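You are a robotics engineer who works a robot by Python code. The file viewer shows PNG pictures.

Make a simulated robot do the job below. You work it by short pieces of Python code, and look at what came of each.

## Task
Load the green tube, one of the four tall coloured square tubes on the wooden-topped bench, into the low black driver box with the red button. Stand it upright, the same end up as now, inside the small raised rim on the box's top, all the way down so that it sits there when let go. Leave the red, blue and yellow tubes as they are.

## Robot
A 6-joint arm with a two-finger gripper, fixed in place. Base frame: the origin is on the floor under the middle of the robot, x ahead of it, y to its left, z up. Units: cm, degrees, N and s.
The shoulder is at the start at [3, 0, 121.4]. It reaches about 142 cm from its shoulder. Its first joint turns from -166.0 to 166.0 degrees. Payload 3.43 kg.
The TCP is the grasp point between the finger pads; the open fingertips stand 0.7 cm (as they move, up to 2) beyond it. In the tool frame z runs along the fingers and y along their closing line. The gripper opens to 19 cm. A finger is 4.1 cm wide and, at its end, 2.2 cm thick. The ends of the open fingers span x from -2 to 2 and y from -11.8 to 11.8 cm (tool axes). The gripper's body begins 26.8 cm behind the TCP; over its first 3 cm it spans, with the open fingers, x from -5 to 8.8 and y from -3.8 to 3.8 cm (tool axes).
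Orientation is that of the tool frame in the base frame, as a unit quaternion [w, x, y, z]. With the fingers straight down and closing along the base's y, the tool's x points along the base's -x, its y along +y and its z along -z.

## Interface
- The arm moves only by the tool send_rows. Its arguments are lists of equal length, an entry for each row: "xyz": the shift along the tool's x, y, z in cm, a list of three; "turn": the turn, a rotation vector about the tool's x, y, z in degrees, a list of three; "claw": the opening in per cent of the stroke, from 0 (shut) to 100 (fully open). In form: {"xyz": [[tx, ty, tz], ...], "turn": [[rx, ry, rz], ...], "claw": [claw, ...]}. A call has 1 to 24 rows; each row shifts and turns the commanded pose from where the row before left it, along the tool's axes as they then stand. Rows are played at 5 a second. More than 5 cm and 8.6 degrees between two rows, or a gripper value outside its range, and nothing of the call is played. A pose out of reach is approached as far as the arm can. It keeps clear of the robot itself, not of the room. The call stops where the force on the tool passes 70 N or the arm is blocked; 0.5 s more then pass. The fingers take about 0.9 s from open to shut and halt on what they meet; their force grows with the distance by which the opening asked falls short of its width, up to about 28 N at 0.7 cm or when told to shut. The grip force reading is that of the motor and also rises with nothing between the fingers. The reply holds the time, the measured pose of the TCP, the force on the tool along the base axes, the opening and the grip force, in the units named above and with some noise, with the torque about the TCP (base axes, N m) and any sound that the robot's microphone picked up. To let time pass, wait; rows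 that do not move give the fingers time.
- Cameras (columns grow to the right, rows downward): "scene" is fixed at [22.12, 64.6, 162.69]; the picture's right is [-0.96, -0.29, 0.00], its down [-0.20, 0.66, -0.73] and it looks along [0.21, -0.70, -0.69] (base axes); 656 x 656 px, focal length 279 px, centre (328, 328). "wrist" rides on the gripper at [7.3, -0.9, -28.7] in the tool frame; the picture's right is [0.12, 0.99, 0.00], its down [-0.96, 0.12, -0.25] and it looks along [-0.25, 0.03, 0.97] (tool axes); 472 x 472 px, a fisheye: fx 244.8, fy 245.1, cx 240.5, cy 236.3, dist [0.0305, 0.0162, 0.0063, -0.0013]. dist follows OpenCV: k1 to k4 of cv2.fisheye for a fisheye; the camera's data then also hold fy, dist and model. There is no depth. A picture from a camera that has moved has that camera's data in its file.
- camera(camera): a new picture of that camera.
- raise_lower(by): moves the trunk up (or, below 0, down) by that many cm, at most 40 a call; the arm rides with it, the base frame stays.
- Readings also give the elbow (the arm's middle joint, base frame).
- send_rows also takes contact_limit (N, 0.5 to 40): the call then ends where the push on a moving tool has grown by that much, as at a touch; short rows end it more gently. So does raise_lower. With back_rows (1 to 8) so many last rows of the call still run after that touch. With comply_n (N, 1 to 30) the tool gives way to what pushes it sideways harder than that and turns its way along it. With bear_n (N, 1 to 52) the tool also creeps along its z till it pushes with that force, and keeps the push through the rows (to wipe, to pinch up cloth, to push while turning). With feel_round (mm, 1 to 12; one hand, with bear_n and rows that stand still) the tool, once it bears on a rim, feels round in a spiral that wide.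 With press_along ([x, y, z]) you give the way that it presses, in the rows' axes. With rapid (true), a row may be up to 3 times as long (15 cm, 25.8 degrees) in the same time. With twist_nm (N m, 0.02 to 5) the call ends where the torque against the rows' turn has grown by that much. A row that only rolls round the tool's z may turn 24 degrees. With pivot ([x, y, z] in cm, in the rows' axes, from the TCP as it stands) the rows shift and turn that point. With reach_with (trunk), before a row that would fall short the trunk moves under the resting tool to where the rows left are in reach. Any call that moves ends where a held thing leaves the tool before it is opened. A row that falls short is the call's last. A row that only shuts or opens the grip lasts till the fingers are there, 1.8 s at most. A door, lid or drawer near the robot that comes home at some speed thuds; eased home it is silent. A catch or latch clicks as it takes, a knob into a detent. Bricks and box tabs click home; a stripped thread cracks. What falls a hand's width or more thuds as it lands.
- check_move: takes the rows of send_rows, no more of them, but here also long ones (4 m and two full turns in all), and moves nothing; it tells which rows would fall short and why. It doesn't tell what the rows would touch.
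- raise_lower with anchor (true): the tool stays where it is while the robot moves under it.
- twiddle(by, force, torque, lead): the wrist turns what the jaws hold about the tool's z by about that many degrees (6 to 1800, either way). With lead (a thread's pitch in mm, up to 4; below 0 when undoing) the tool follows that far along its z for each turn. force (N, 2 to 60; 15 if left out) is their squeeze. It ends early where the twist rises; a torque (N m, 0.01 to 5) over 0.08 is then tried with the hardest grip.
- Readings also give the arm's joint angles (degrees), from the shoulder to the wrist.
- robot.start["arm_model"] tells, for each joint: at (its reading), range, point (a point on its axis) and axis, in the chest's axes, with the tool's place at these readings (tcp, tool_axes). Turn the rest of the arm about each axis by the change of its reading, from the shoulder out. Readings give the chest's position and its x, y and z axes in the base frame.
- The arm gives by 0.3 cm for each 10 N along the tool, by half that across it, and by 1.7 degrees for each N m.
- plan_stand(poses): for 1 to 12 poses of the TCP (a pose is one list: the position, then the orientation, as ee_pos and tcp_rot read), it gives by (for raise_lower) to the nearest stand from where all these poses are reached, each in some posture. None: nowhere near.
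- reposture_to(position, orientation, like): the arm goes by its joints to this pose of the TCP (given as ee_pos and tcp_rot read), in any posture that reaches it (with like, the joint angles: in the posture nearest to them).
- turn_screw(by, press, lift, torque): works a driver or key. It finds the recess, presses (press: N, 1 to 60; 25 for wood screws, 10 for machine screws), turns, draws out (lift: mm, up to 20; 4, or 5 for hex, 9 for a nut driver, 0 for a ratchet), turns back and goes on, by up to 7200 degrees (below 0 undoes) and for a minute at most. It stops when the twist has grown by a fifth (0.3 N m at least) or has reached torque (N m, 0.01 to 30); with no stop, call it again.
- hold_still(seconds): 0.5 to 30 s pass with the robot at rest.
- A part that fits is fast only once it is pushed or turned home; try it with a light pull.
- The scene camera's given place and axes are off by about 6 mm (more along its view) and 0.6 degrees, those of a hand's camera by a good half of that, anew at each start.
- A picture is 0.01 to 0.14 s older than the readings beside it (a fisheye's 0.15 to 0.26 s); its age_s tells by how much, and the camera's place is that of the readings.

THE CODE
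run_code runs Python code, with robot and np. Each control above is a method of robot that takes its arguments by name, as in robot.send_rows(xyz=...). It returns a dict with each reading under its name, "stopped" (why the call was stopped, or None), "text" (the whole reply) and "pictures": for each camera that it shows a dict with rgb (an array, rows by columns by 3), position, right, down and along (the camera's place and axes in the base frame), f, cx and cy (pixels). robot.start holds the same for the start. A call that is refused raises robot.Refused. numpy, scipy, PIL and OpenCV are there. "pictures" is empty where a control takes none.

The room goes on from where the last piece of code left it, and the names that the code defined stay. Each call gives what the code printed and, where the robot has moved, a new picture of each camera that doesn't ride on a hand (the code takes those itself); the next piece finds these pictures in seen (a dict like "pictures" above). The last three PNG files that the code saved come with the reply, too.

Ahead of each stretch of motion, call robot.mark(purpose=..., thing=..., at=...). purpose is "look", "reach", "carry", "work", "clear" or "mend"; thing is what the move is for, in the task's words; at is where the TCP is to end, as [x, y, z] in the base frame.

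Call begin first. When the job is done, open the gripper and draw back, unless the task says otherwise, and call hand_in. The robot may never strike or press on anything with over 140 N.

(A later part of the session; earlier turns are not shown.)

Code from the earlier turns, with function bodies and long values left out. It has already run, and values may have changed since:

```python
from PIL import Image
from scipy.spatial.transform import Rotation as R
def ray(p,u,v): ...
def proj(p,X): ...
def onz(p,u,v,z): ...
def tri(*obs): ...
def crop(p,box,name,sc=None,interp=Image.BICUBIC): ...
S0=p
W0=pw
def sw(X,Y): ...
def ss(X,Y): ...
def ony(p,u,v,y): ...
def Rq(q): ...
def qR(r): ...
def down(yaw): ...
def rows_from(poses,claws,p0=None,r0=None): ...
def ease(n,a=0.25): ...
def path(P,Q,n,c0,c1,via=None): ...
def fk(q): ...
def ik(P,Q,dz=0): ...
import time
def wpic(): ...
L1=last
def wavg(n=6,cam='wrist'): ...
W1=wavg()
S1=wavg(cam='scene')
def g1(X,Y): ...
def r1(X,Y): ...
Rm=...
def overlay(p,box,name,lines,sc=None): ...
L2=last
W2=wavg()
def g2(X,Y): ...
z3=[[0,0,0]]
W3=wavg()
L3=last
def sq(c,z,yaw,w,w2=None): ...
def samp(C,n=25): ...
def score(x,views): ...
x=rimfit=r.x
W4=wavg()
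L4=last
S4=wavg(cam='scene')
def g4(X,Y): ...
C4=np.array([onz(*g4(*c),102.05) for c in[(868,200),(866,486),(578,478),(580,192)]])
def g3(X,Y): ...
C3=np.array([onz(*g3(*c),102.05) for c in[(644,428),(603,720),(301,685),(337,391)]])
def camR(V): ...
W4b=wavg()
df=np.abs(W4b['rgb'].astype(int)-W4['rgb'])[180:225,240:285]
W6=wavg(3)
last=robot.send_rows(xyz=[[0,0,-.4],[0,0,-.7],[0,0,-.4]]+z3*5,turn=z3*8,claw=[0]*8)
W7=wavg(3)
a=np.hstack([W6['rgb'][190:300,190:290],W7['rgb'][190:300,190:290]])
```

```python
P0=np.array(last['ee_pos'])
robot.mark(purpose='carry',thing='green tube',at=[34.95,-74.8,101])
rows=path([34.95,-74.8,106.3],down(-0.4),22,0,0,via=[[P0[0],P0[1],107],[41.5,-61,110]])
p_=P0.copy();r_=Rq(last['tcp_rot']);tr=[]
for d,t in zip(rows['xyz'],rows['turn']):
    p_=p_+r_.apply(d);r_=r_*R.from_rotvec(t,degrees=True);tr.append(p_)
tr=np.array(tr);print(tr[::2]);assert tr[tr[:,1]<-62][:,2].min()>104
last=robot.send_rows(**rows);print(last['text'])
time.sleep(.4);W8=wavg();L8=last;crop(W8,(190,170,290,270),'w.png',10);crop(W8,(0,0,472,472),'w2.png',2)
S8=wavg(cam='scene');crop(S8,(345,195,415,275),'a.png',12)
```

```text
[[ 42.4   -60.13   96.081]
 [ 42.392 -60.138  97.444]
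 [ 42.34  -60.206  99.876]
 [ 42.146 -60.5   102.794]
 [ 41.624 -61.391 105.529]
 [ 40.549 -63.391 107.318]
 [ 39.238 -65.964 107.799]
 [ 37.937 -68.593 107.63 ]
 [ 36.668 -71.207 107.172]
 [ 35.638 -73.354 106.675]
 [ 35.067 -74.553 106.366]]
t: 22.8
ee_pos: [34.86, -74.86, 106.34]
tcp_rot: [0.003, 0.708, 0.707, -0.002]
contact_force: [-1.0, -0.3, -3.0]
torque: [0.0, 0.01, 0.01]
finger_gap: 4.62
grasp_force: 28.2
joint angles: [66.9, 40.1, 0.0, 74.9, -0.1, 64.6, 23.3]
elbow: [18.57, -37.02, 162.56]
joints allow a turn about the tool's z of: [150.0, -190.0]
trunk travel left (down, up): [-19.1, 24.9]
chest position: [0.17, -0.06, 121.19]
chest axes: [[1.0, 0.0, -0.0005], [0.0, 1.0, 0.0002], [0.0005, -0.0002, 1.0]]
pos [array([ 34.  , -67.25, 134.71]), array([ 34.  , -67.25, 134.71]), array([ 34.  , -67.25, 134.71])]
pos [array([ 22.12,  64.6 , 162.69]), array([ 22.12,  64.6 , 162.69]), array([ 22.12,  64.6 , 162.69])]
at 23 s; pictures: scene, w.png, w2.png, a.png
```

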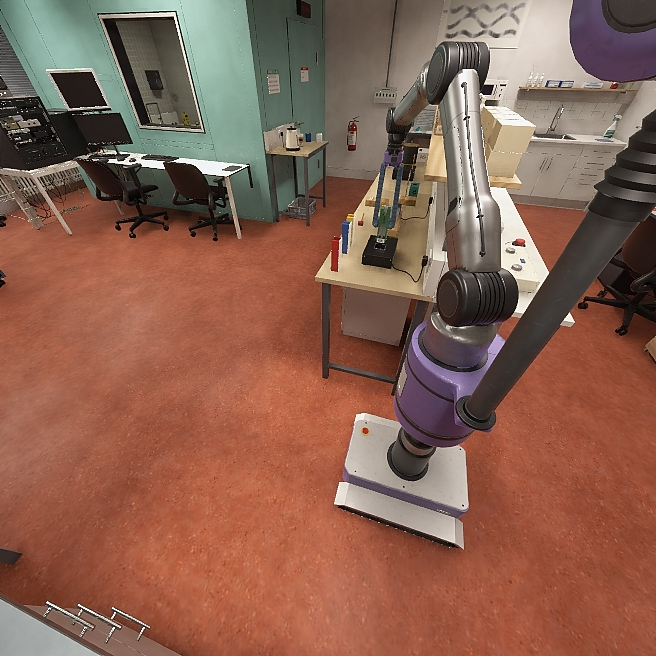

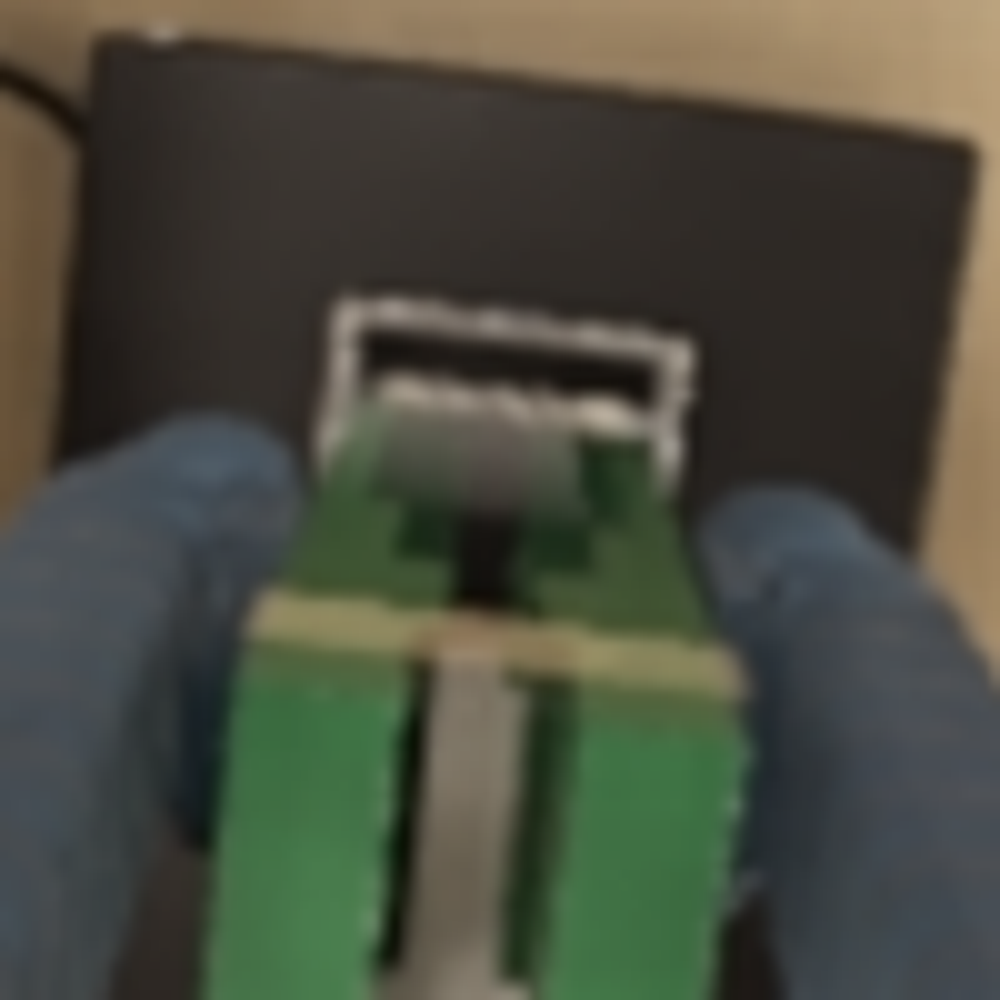

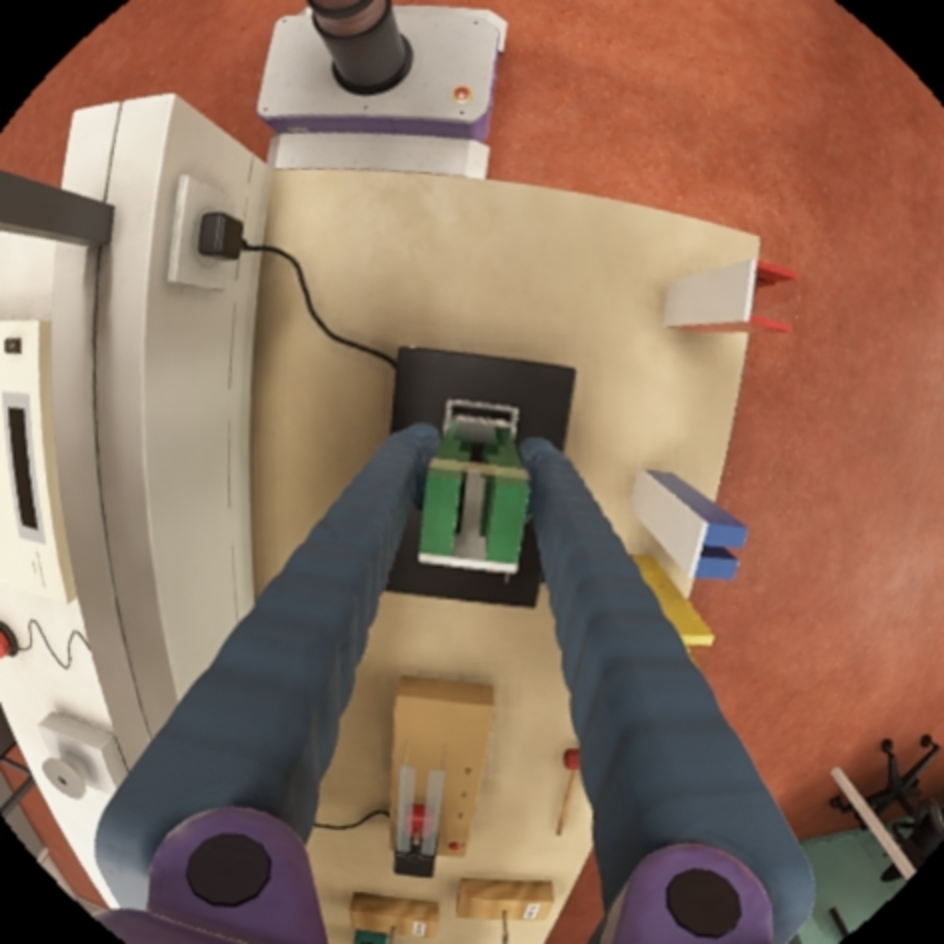

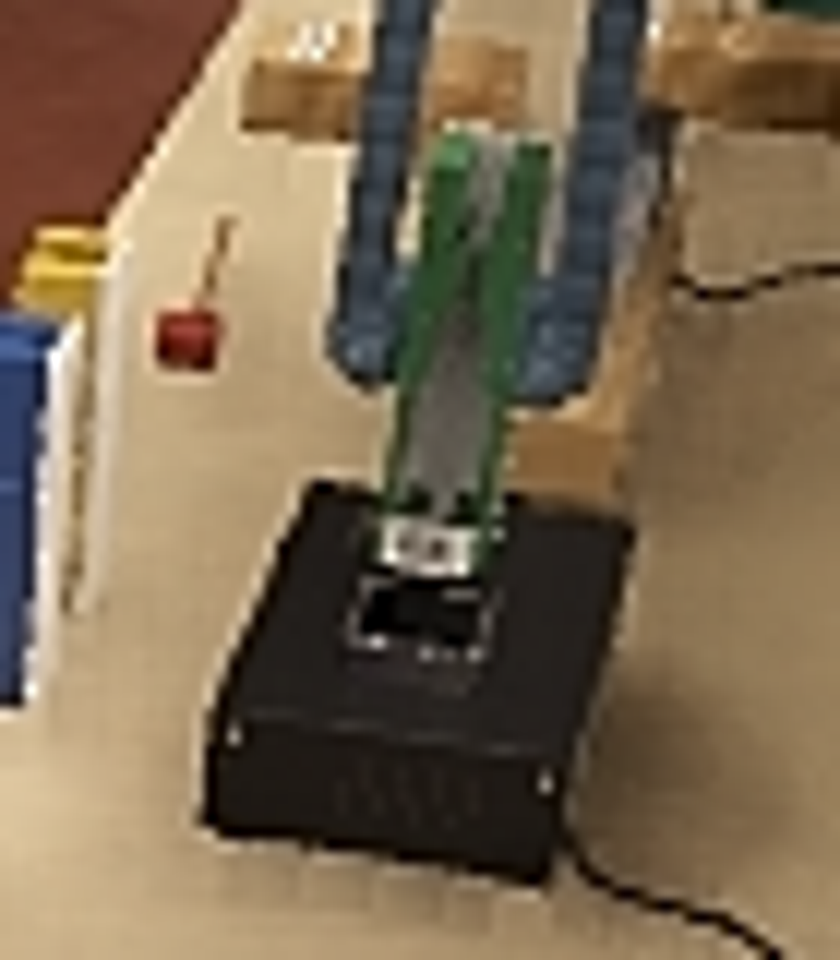

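```python
def g8(X,Y): return (W8,190+X/10-.5,170+Y/10-.5)
print(tri(g8(348,308),Rm['a'][0],(W3,201/2-.5,467/2-.5),(W4,160+338/12-.5,190+527/12-.5)))
print(tri(g8(678,352),Rm['b'][0],(W3,249/2-.5,525/2-.5)))
for z in(93.3,93.8,94.3):
    a,b=onz(*g8(348,306),z),onz(*g8(678,350),z);print(z,(a+b)/2,np.linalg.norm(b-a),np.degrees(np.arctan2(*(b-a)[1::-1])))
a,b=onz(*g8(95,30),92),onz(*g8(980,143),92);print('box',(a+b)/2,np.linalg.norm(b-a),np.degrees(np.arctan2(*(b-a)[1::-1])))
# tube in the camera's frame, from the picture while it stood on the bench
def g6(X,Y): return (W6,190+X/7-.5,190+Y/7-.5)
C6=np.array([onz(*g6(*c),102.05) for c in[(525,350),(477,677),(131,635),(170,307)]]);print(C6,C6.mean(0))
ang=[]
for i in range(4):
    d=C6[(i+1)%4]-C6[i];ang.append(np.degrees(np.arctan2(d[1],d[0]))%90);print(np.linalg.norm(d),ang[-1])
top=sq(C6.mean(0),102.05,np.mean(ang),4.6);bot=sq(C6.mean(0),85.1,np.mean(ang),4.6)
def mv(X,A,B): return (X-A['position'])@camR(A)@camR(B).T+B['position']
t8,b8=mv(top,W6,W8),mv(bot,W6,W8);print(t8.mean(0),b8.mean(0));print(b8)
overlay(W8,(190,185,290,295),'w.png',[(t8,(255,0,0)),(b8,(255,255,0))],9)
overlay(W6,(190,185,290,295),'w2.png',[(top,(255,0,0)),(bot,(255,255,0))],9)
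```

```text
(array([ 31.856, -72.007,  94.328]), [array([0.2, 0.4]), array([-0.8, -0.4]), array([0.3, 0.1]), array([ 0.6, -0.3])])
(array([ 37.482, -72.072,  94.209]), [array([0.9, 0.3]), array([-0.6, -0.4]), array([ 0.3, -0.3])])
93.3 [ 34.577 -72.073  93.3  ] 5.657282054211457 -0.9662156941114057
93.8 [ 34.57  -72.015  93.8  ] 5.588973891277251 -0.966215694111534
94.3 [ 34.563 -71.956  94.3  ] 5.520665728343033 -0.9662156941115196
box [ 34.542 -67.895  92.   ] 15.547611028975659 -0.5417716079798913
[[ 43.481 -57.681 102.05 ]
 [ 45.244 -61.92  102.05 ]
 [ 40.888 -63.645 102.05 ]
 [ 39.291 -59.365 102.05 ]] [ 42.226 -60.653 102.05 ]
4.590673883776399 22.584995736462403
4.685058033593637 21.612994536049627
4.5687610035120665 20.463778645994893
4.5156049139345695 21.894313807617433
[ 34.472 -74.979 113.861] [ 34.535 -75.041  96.912]
[[ 36.86  -72.767  96.912]
 [ 32.261 -72.715  96.895]
 [ 32.209 -77.314  96.912]
 [ 36.809 -77.366  96.929]]
at 23 s; pictures: w.png, w2.png
```

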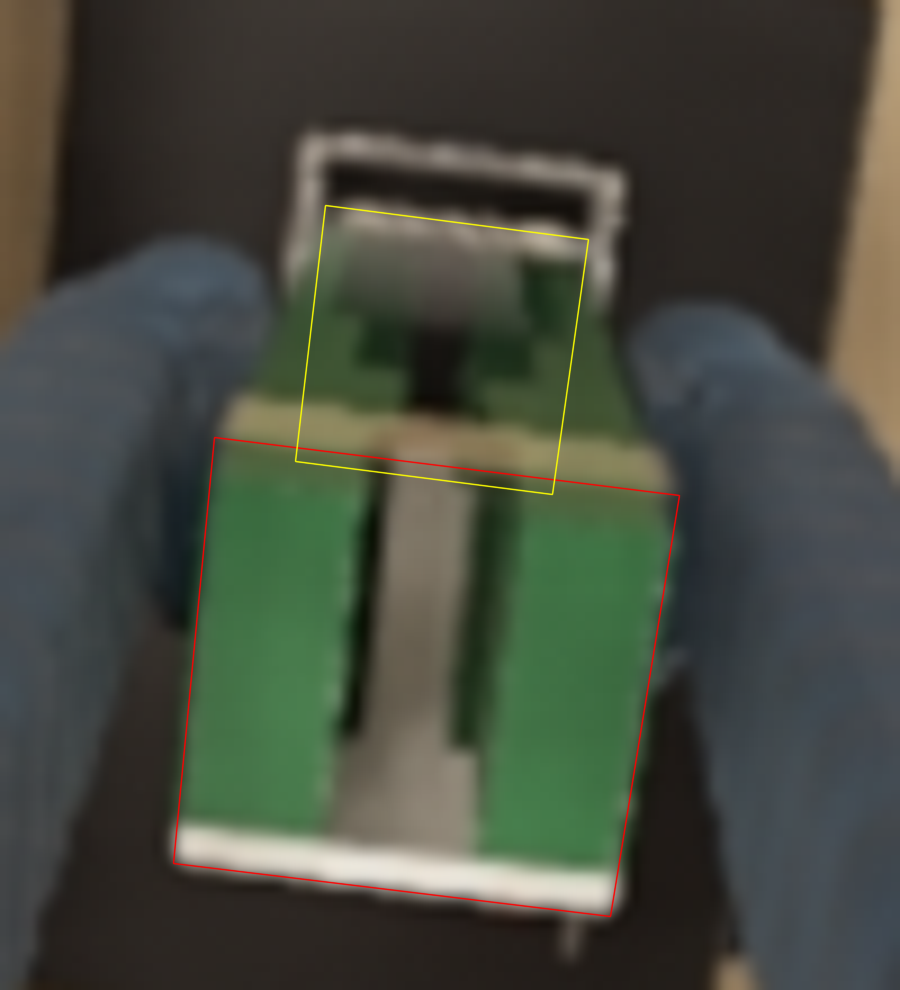

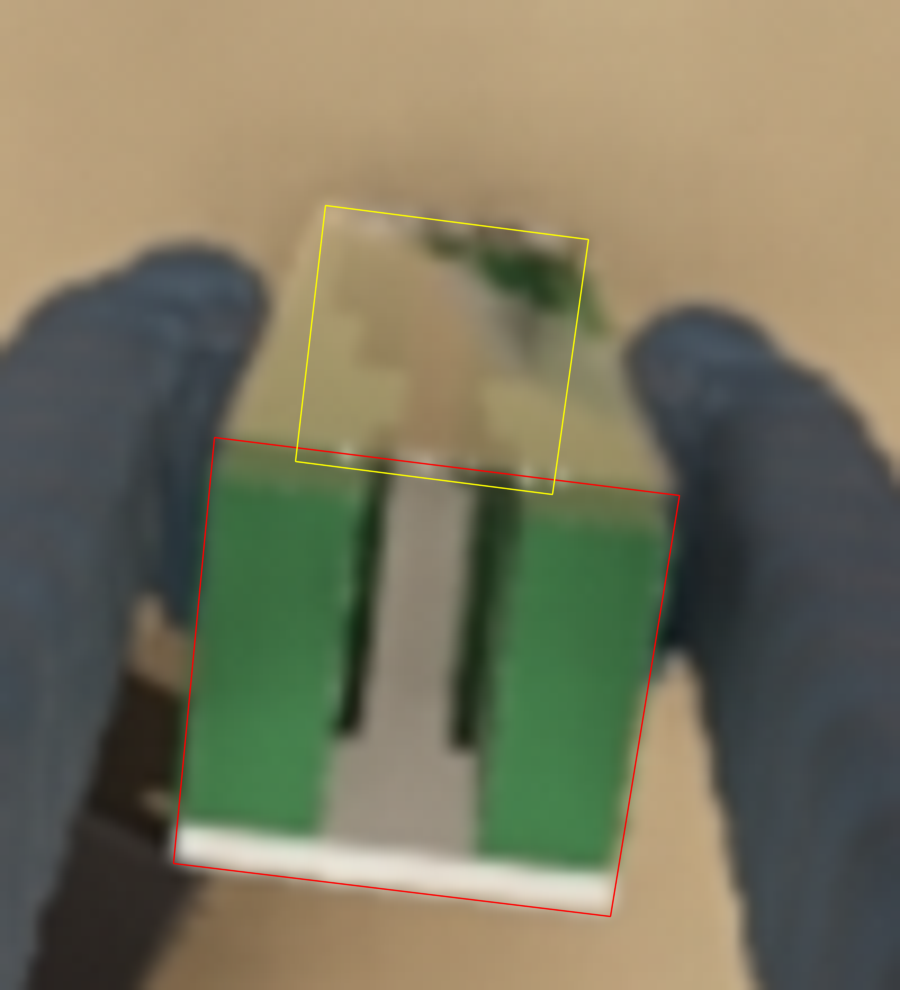

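```python
robot.mark(purpose='carry',thing='green tube',at=[34.9,-74.57,101.6])
xyz=[[0.08,0.01,0.3],[0.11,0.01,0.45],[0.09,0.01,0.45],[0,0,.45],[0,0,.4]]+[[0,0,.3]]*4+[[0,0,.2]]*12
last=robot.send_rows(xyz=xyz,turn=z3*len(xyz),claw=[0]*len(xyz),contact_limit=6);print(last['text'])
time.sleep(.4);W9=wavg();L9=last
overlay(W9,(190,185,290,295),'w.png',[(mv(top,W6,W9),(255,0,0))],9);print(mv(bot,W6,W9).mean(0))
S9=wavg(cam='scene');crop(S9,(345,195,415,275),'a.png',12)
```

```text
t: 27.3
ee_pos: [34.95, -74.64, 101.42]
tcp_rot: [0.002, 0.708, 0.707, -0.001]
contact_force: [-0.5, -0.3, -2.5]
torque: [0.02, 0.01, 0.01]
finger_gap: 4.62
grasp_force: 27.2
joint angles: [66.7, 42.0, 0.0, 78.2, -0.1, 59.5, 23.4]
elbow: [19.39, -38.16, 160.69]
joints allow a turn about the tool's z of: [150.0, -190.0]
trunk travel left (down, up): [-19.1, 24.9]
chest position: [0.17, -0.07, 121.18]
chest axes: [[1.0, 0.0, -0.0005], [0.0, 1.0, 0.0003], [0.0005, -0.0003, 1.0]]
stopped in row 20: the force on the tool changed by as much as was asked; the commanded pose now lies on the row's line, as far along as the tool got
pos [array([ 34.11, -67.14, 129.86]), array([ 34.11, -67.14, 129.86]), array([ 34.11, -67.14, 129.86])]
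[ 34.667 -74.994  92.074]
pos [array([ 22.12,  64.6 , 162.69]), array([ 22.12,  64.6 , 162.69]), array([ 22.12,  64.6 , 162.69])]
at 27 s; pictures: scene, w.png, a.png
```

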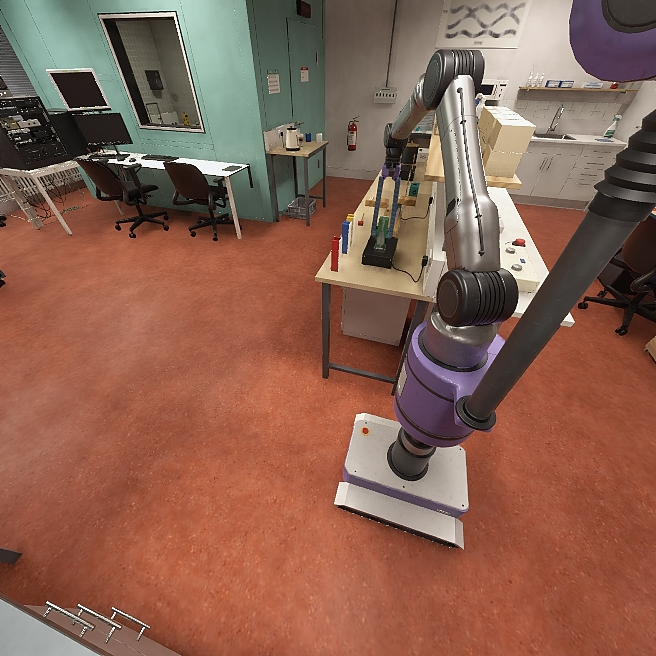

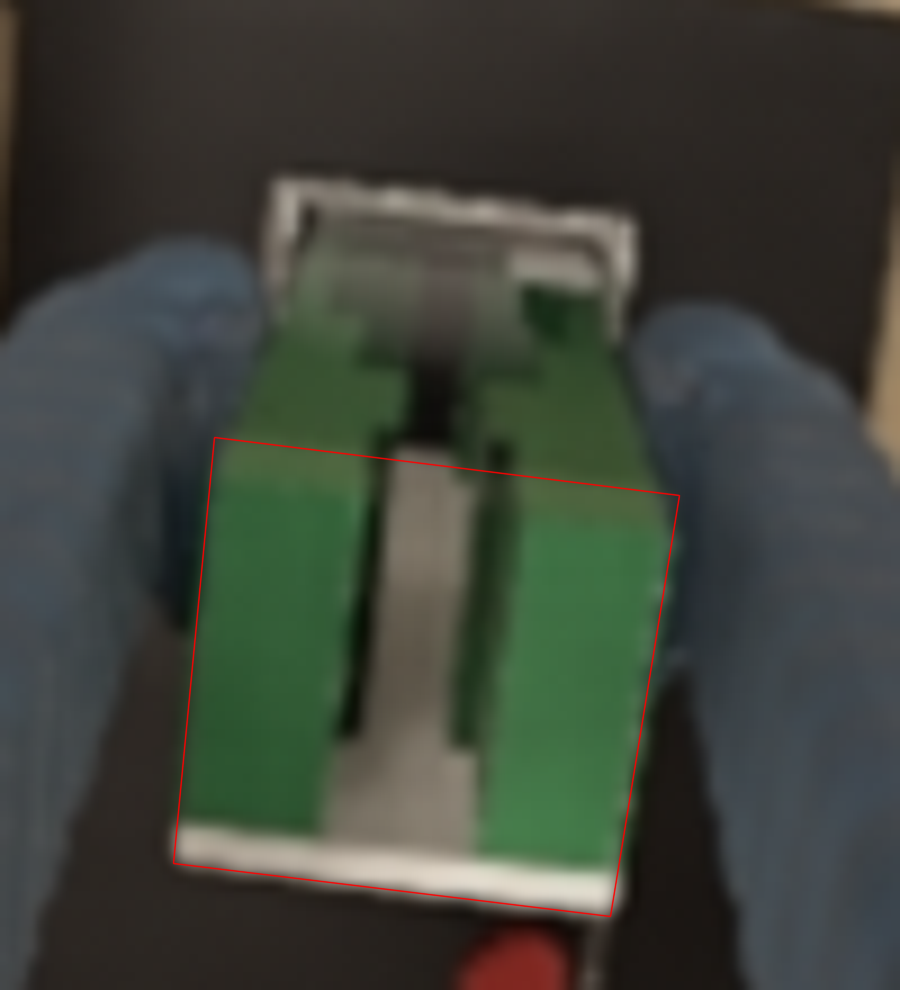

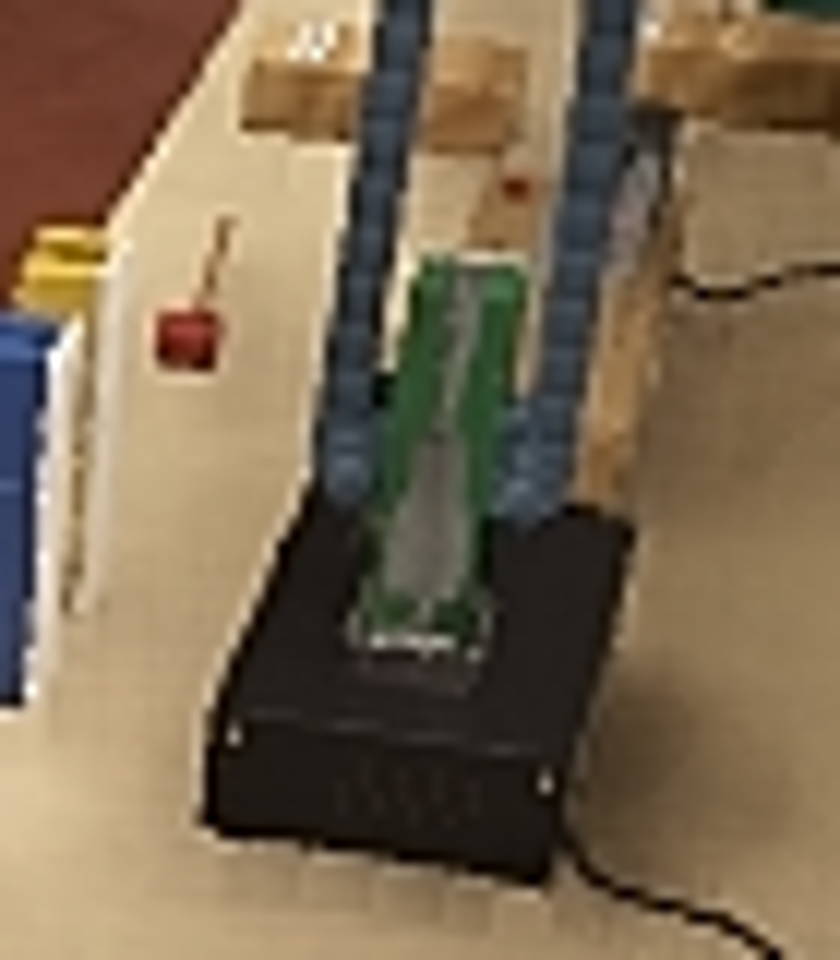

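```python
print('box near corner',tri(g8(97,33),(W3,30+445/6-.5,180+64/6-.5),(W4,160+172/12-.5,190+178/12-.5)))
print('box far corner',tri((W8,535/2-.5,607/2-.5),(W3,30+353/6-.5,180+920/6-.5)))
for z in(91.5,92,92.5): print('dot',onz(*r1(515,440),z),onz(W3,30+466/6-.5,180+451/6-.5,z))
print('rim centre',np.mean([onz(*Rm[k][0],94.2) for k in 'abcd'],0),np.mean([onz(W3,*proj(W3,c),94.2) for c in sq(rimfit[:2],*rimfit[2:])],0))
```

```text
box near corner (array([ 26.928, -67.97 ,  92.449]), [array([0.2, 0.6]), array([-0.8, -1.1]), array([ 0.9, -0.1])])
box far corner (array([ 42.125, -91.094,  92.566]), [array([0.6, 0.2]), array([-0.3, -0.6])])
dot [ 34.676 -75.181  91.5  ] [ 34.554 -75.559  91.5  ]
dot [ 34.728 -74.916  92.   ] [ 34.617 -75.205  92.   ]
dot [ 34.779 -74.651  92.5  ] [ 34.68 -74.85  92.5 ]
rim centre [ 34.782 -74.769  94.2  ] [ 34.697 -75.002  94.2  ]
at 27 s; pictures: none, as the robot has not moved
```

```python
robot.mark(purpose='work',thing='green tube',at=[34.95,-74.64,101.3])
last=robot.send_rows(xyz=[[0,0,.15],[0,0,.15]]+z3*2,turn=z3*4,claw=[0]*4);print(last['text'])
```

```text
t: 28.1
ee_pos: [34.91, -74.62, 101.43]
tcp_rot: [0.003, 0.708, 0.707, -0.001]
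contact_force: [2.4, -1.2, 5.7]
mean force: [1.73, -1.26, 4.88]
torque: [0.04, -0.01, 0.01]
finger_gap: 4.62
grasp_force: 28.0
joint angles: [66.8, 41.9, 0.0, 78.4, 0.0, 59.2, 23.3]
elbow: [19.34, -37.99, 160.58]
joints allow a turn about the tool's z of: [150.0, -190.0]
trunk travel left (down, up): [-19.1, 24.9]
chest position: [0.17, -0.04, 121.19]
chest axes: [[1.0, 0.0, -0.0005], [0.0, 1.0, 0.0], [0.0005, 0.0, 1.0]]
at 28 s; pictures: scene
```

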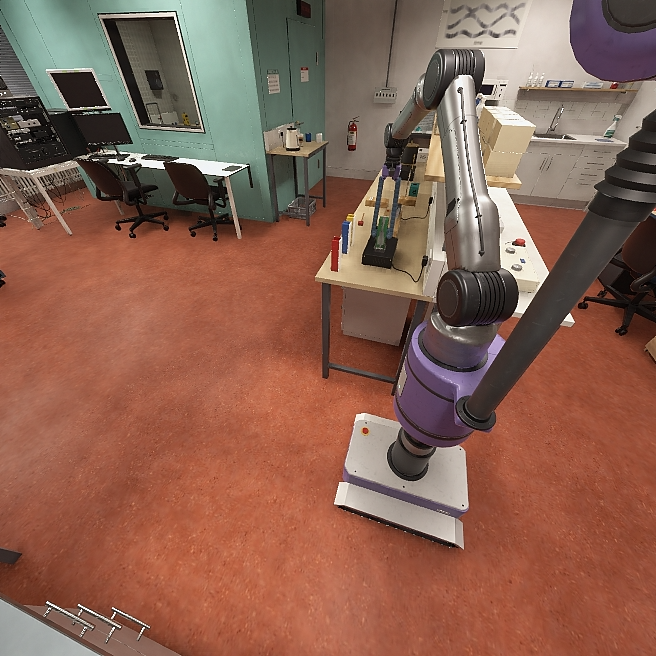

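```python
robot.mark(purpose='clear',thing='green tube',at=[34.9,-74.6,124])
r0=Rq(last['tcp_rot']);up=r0.inv().apply([0,0,1])
steps=[0,0,0.2,0.7,1.5,2.5,3.2,3.5,3.5,3.2,2.4,1.4,0.6]
last=robot.send_rows(xyz=[[float(v) for v in up*s] for s in steps],turn=z3*len(steps),claw=[28,38,48,55]+[55]*9);print(last['text'])
time.sleep(.4);W10=wavg()
t9=mv(top,W6,W9)
overlay(W10,(200,170,280,250),'w.png',[(t9,(255,0,0))],12)
S10=wavg(cam='scene')
a=np.hstack([S0['rgb'][190:290,320:410],S10['rgb'][190:290,320:410]])
Image.fromarray(a).resize((180*8,100*8),Image.BICUBIC).save('a.png')
```

```text
t: 32.0
ee_pos: [34.97, -74.69, 123.79]
tcp_rot: [0.003, 0.709, 0.705, 0.001]
contact_force: [-0.6, 0.3, -0.4]
torque: [0.02, 0.01, 0.0]
finger_gap: 10.48
grasp_force: 0.0
joint angles: [66.9, 36.8, 0.0, 57.7, 0.2, 85.2, 23.5]
elbow: [17.76, -34.56, 163.94]
joints allow a turn about the tool's z of: [140.0, -190.0]
trunk travel left (down, up): [-19.1, 24.9]
chest position: [0.17, -0.06, 121.19]
chest axes: [[1.0, 0.0, -0.0005], [0.0, 1.0, 0.0002], [0.0005, -0.0002, 1.0]]
pos [array([ 34.  , -67.24, 152.45]), array([ 34.  , -67.24, 152.45]), array([ 34.  , -67.24, 152.45])]
pos [array([ 22.12,  64.6 , 162.69]), array([ 22.12,  64.6 , 162.69]), array([ 22.12,  64.6 , 162.69])]
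at 32 s; pictures: scene, w.png, a.png
```

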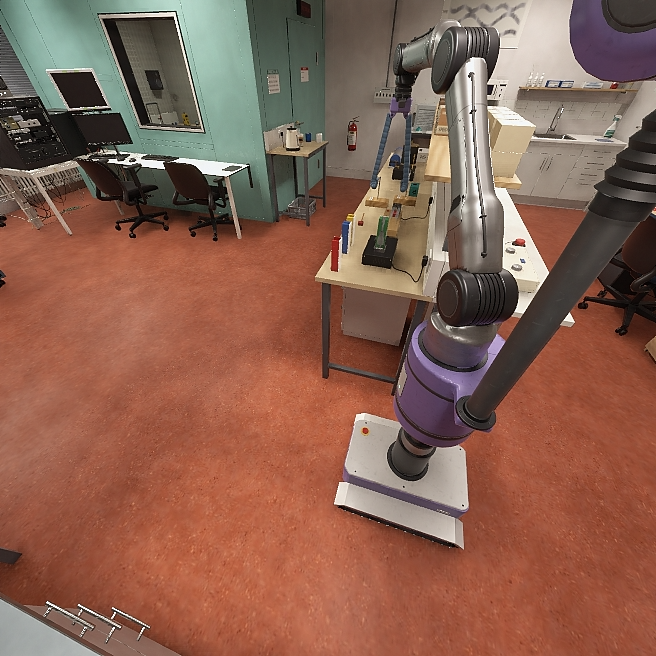

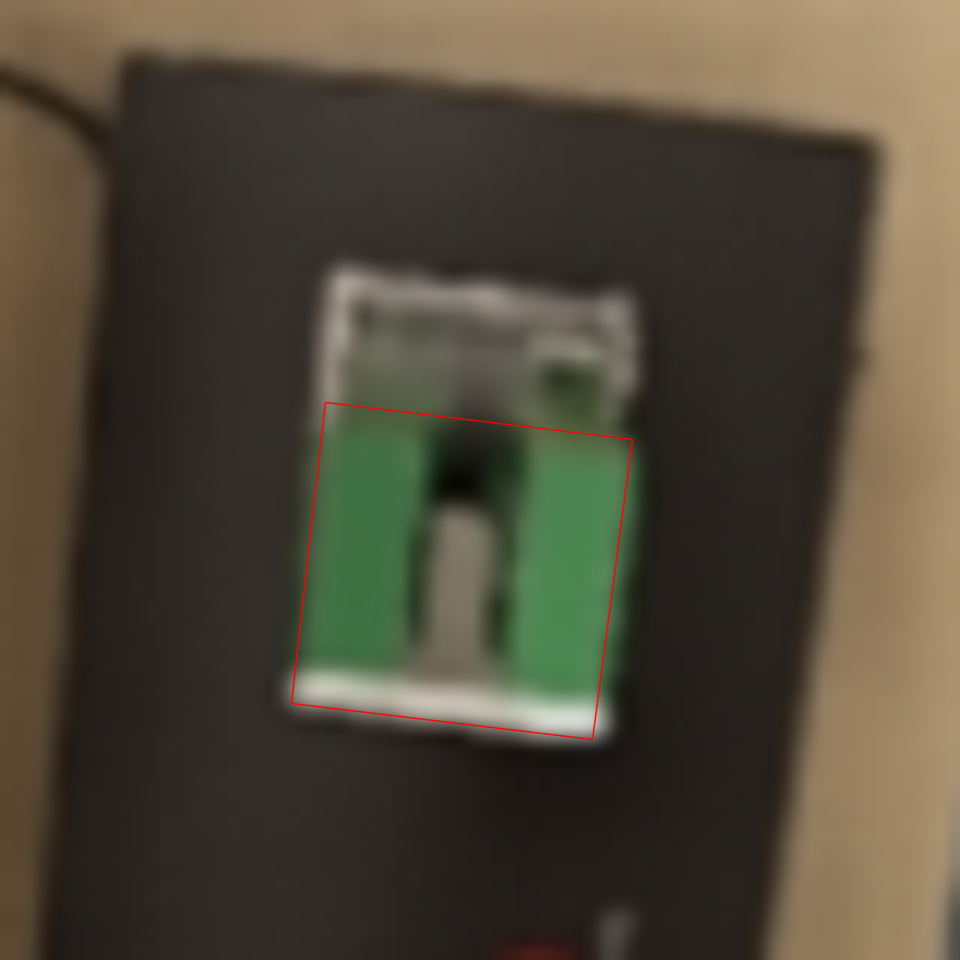

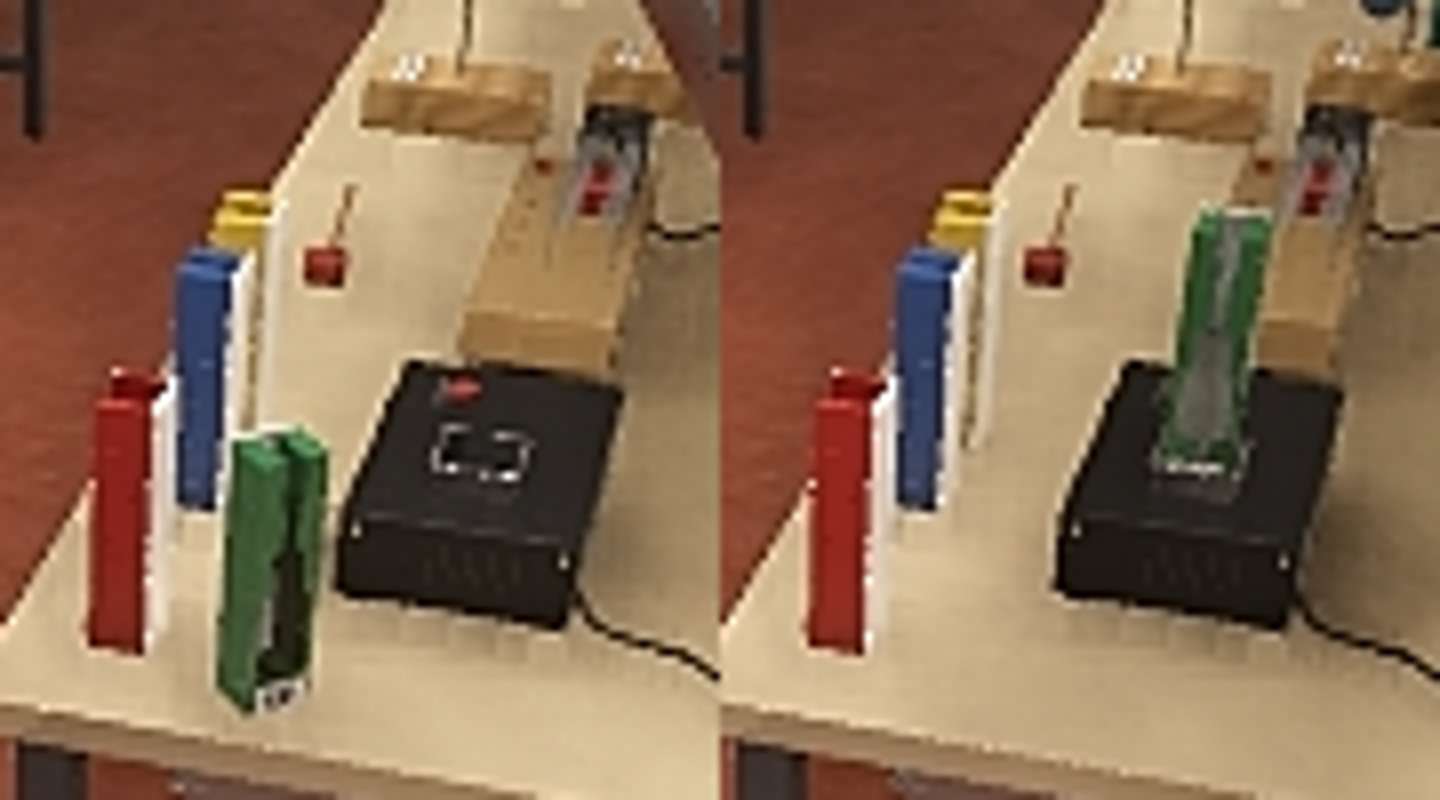

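Request:
hand_in()

```text
Handed in.
```

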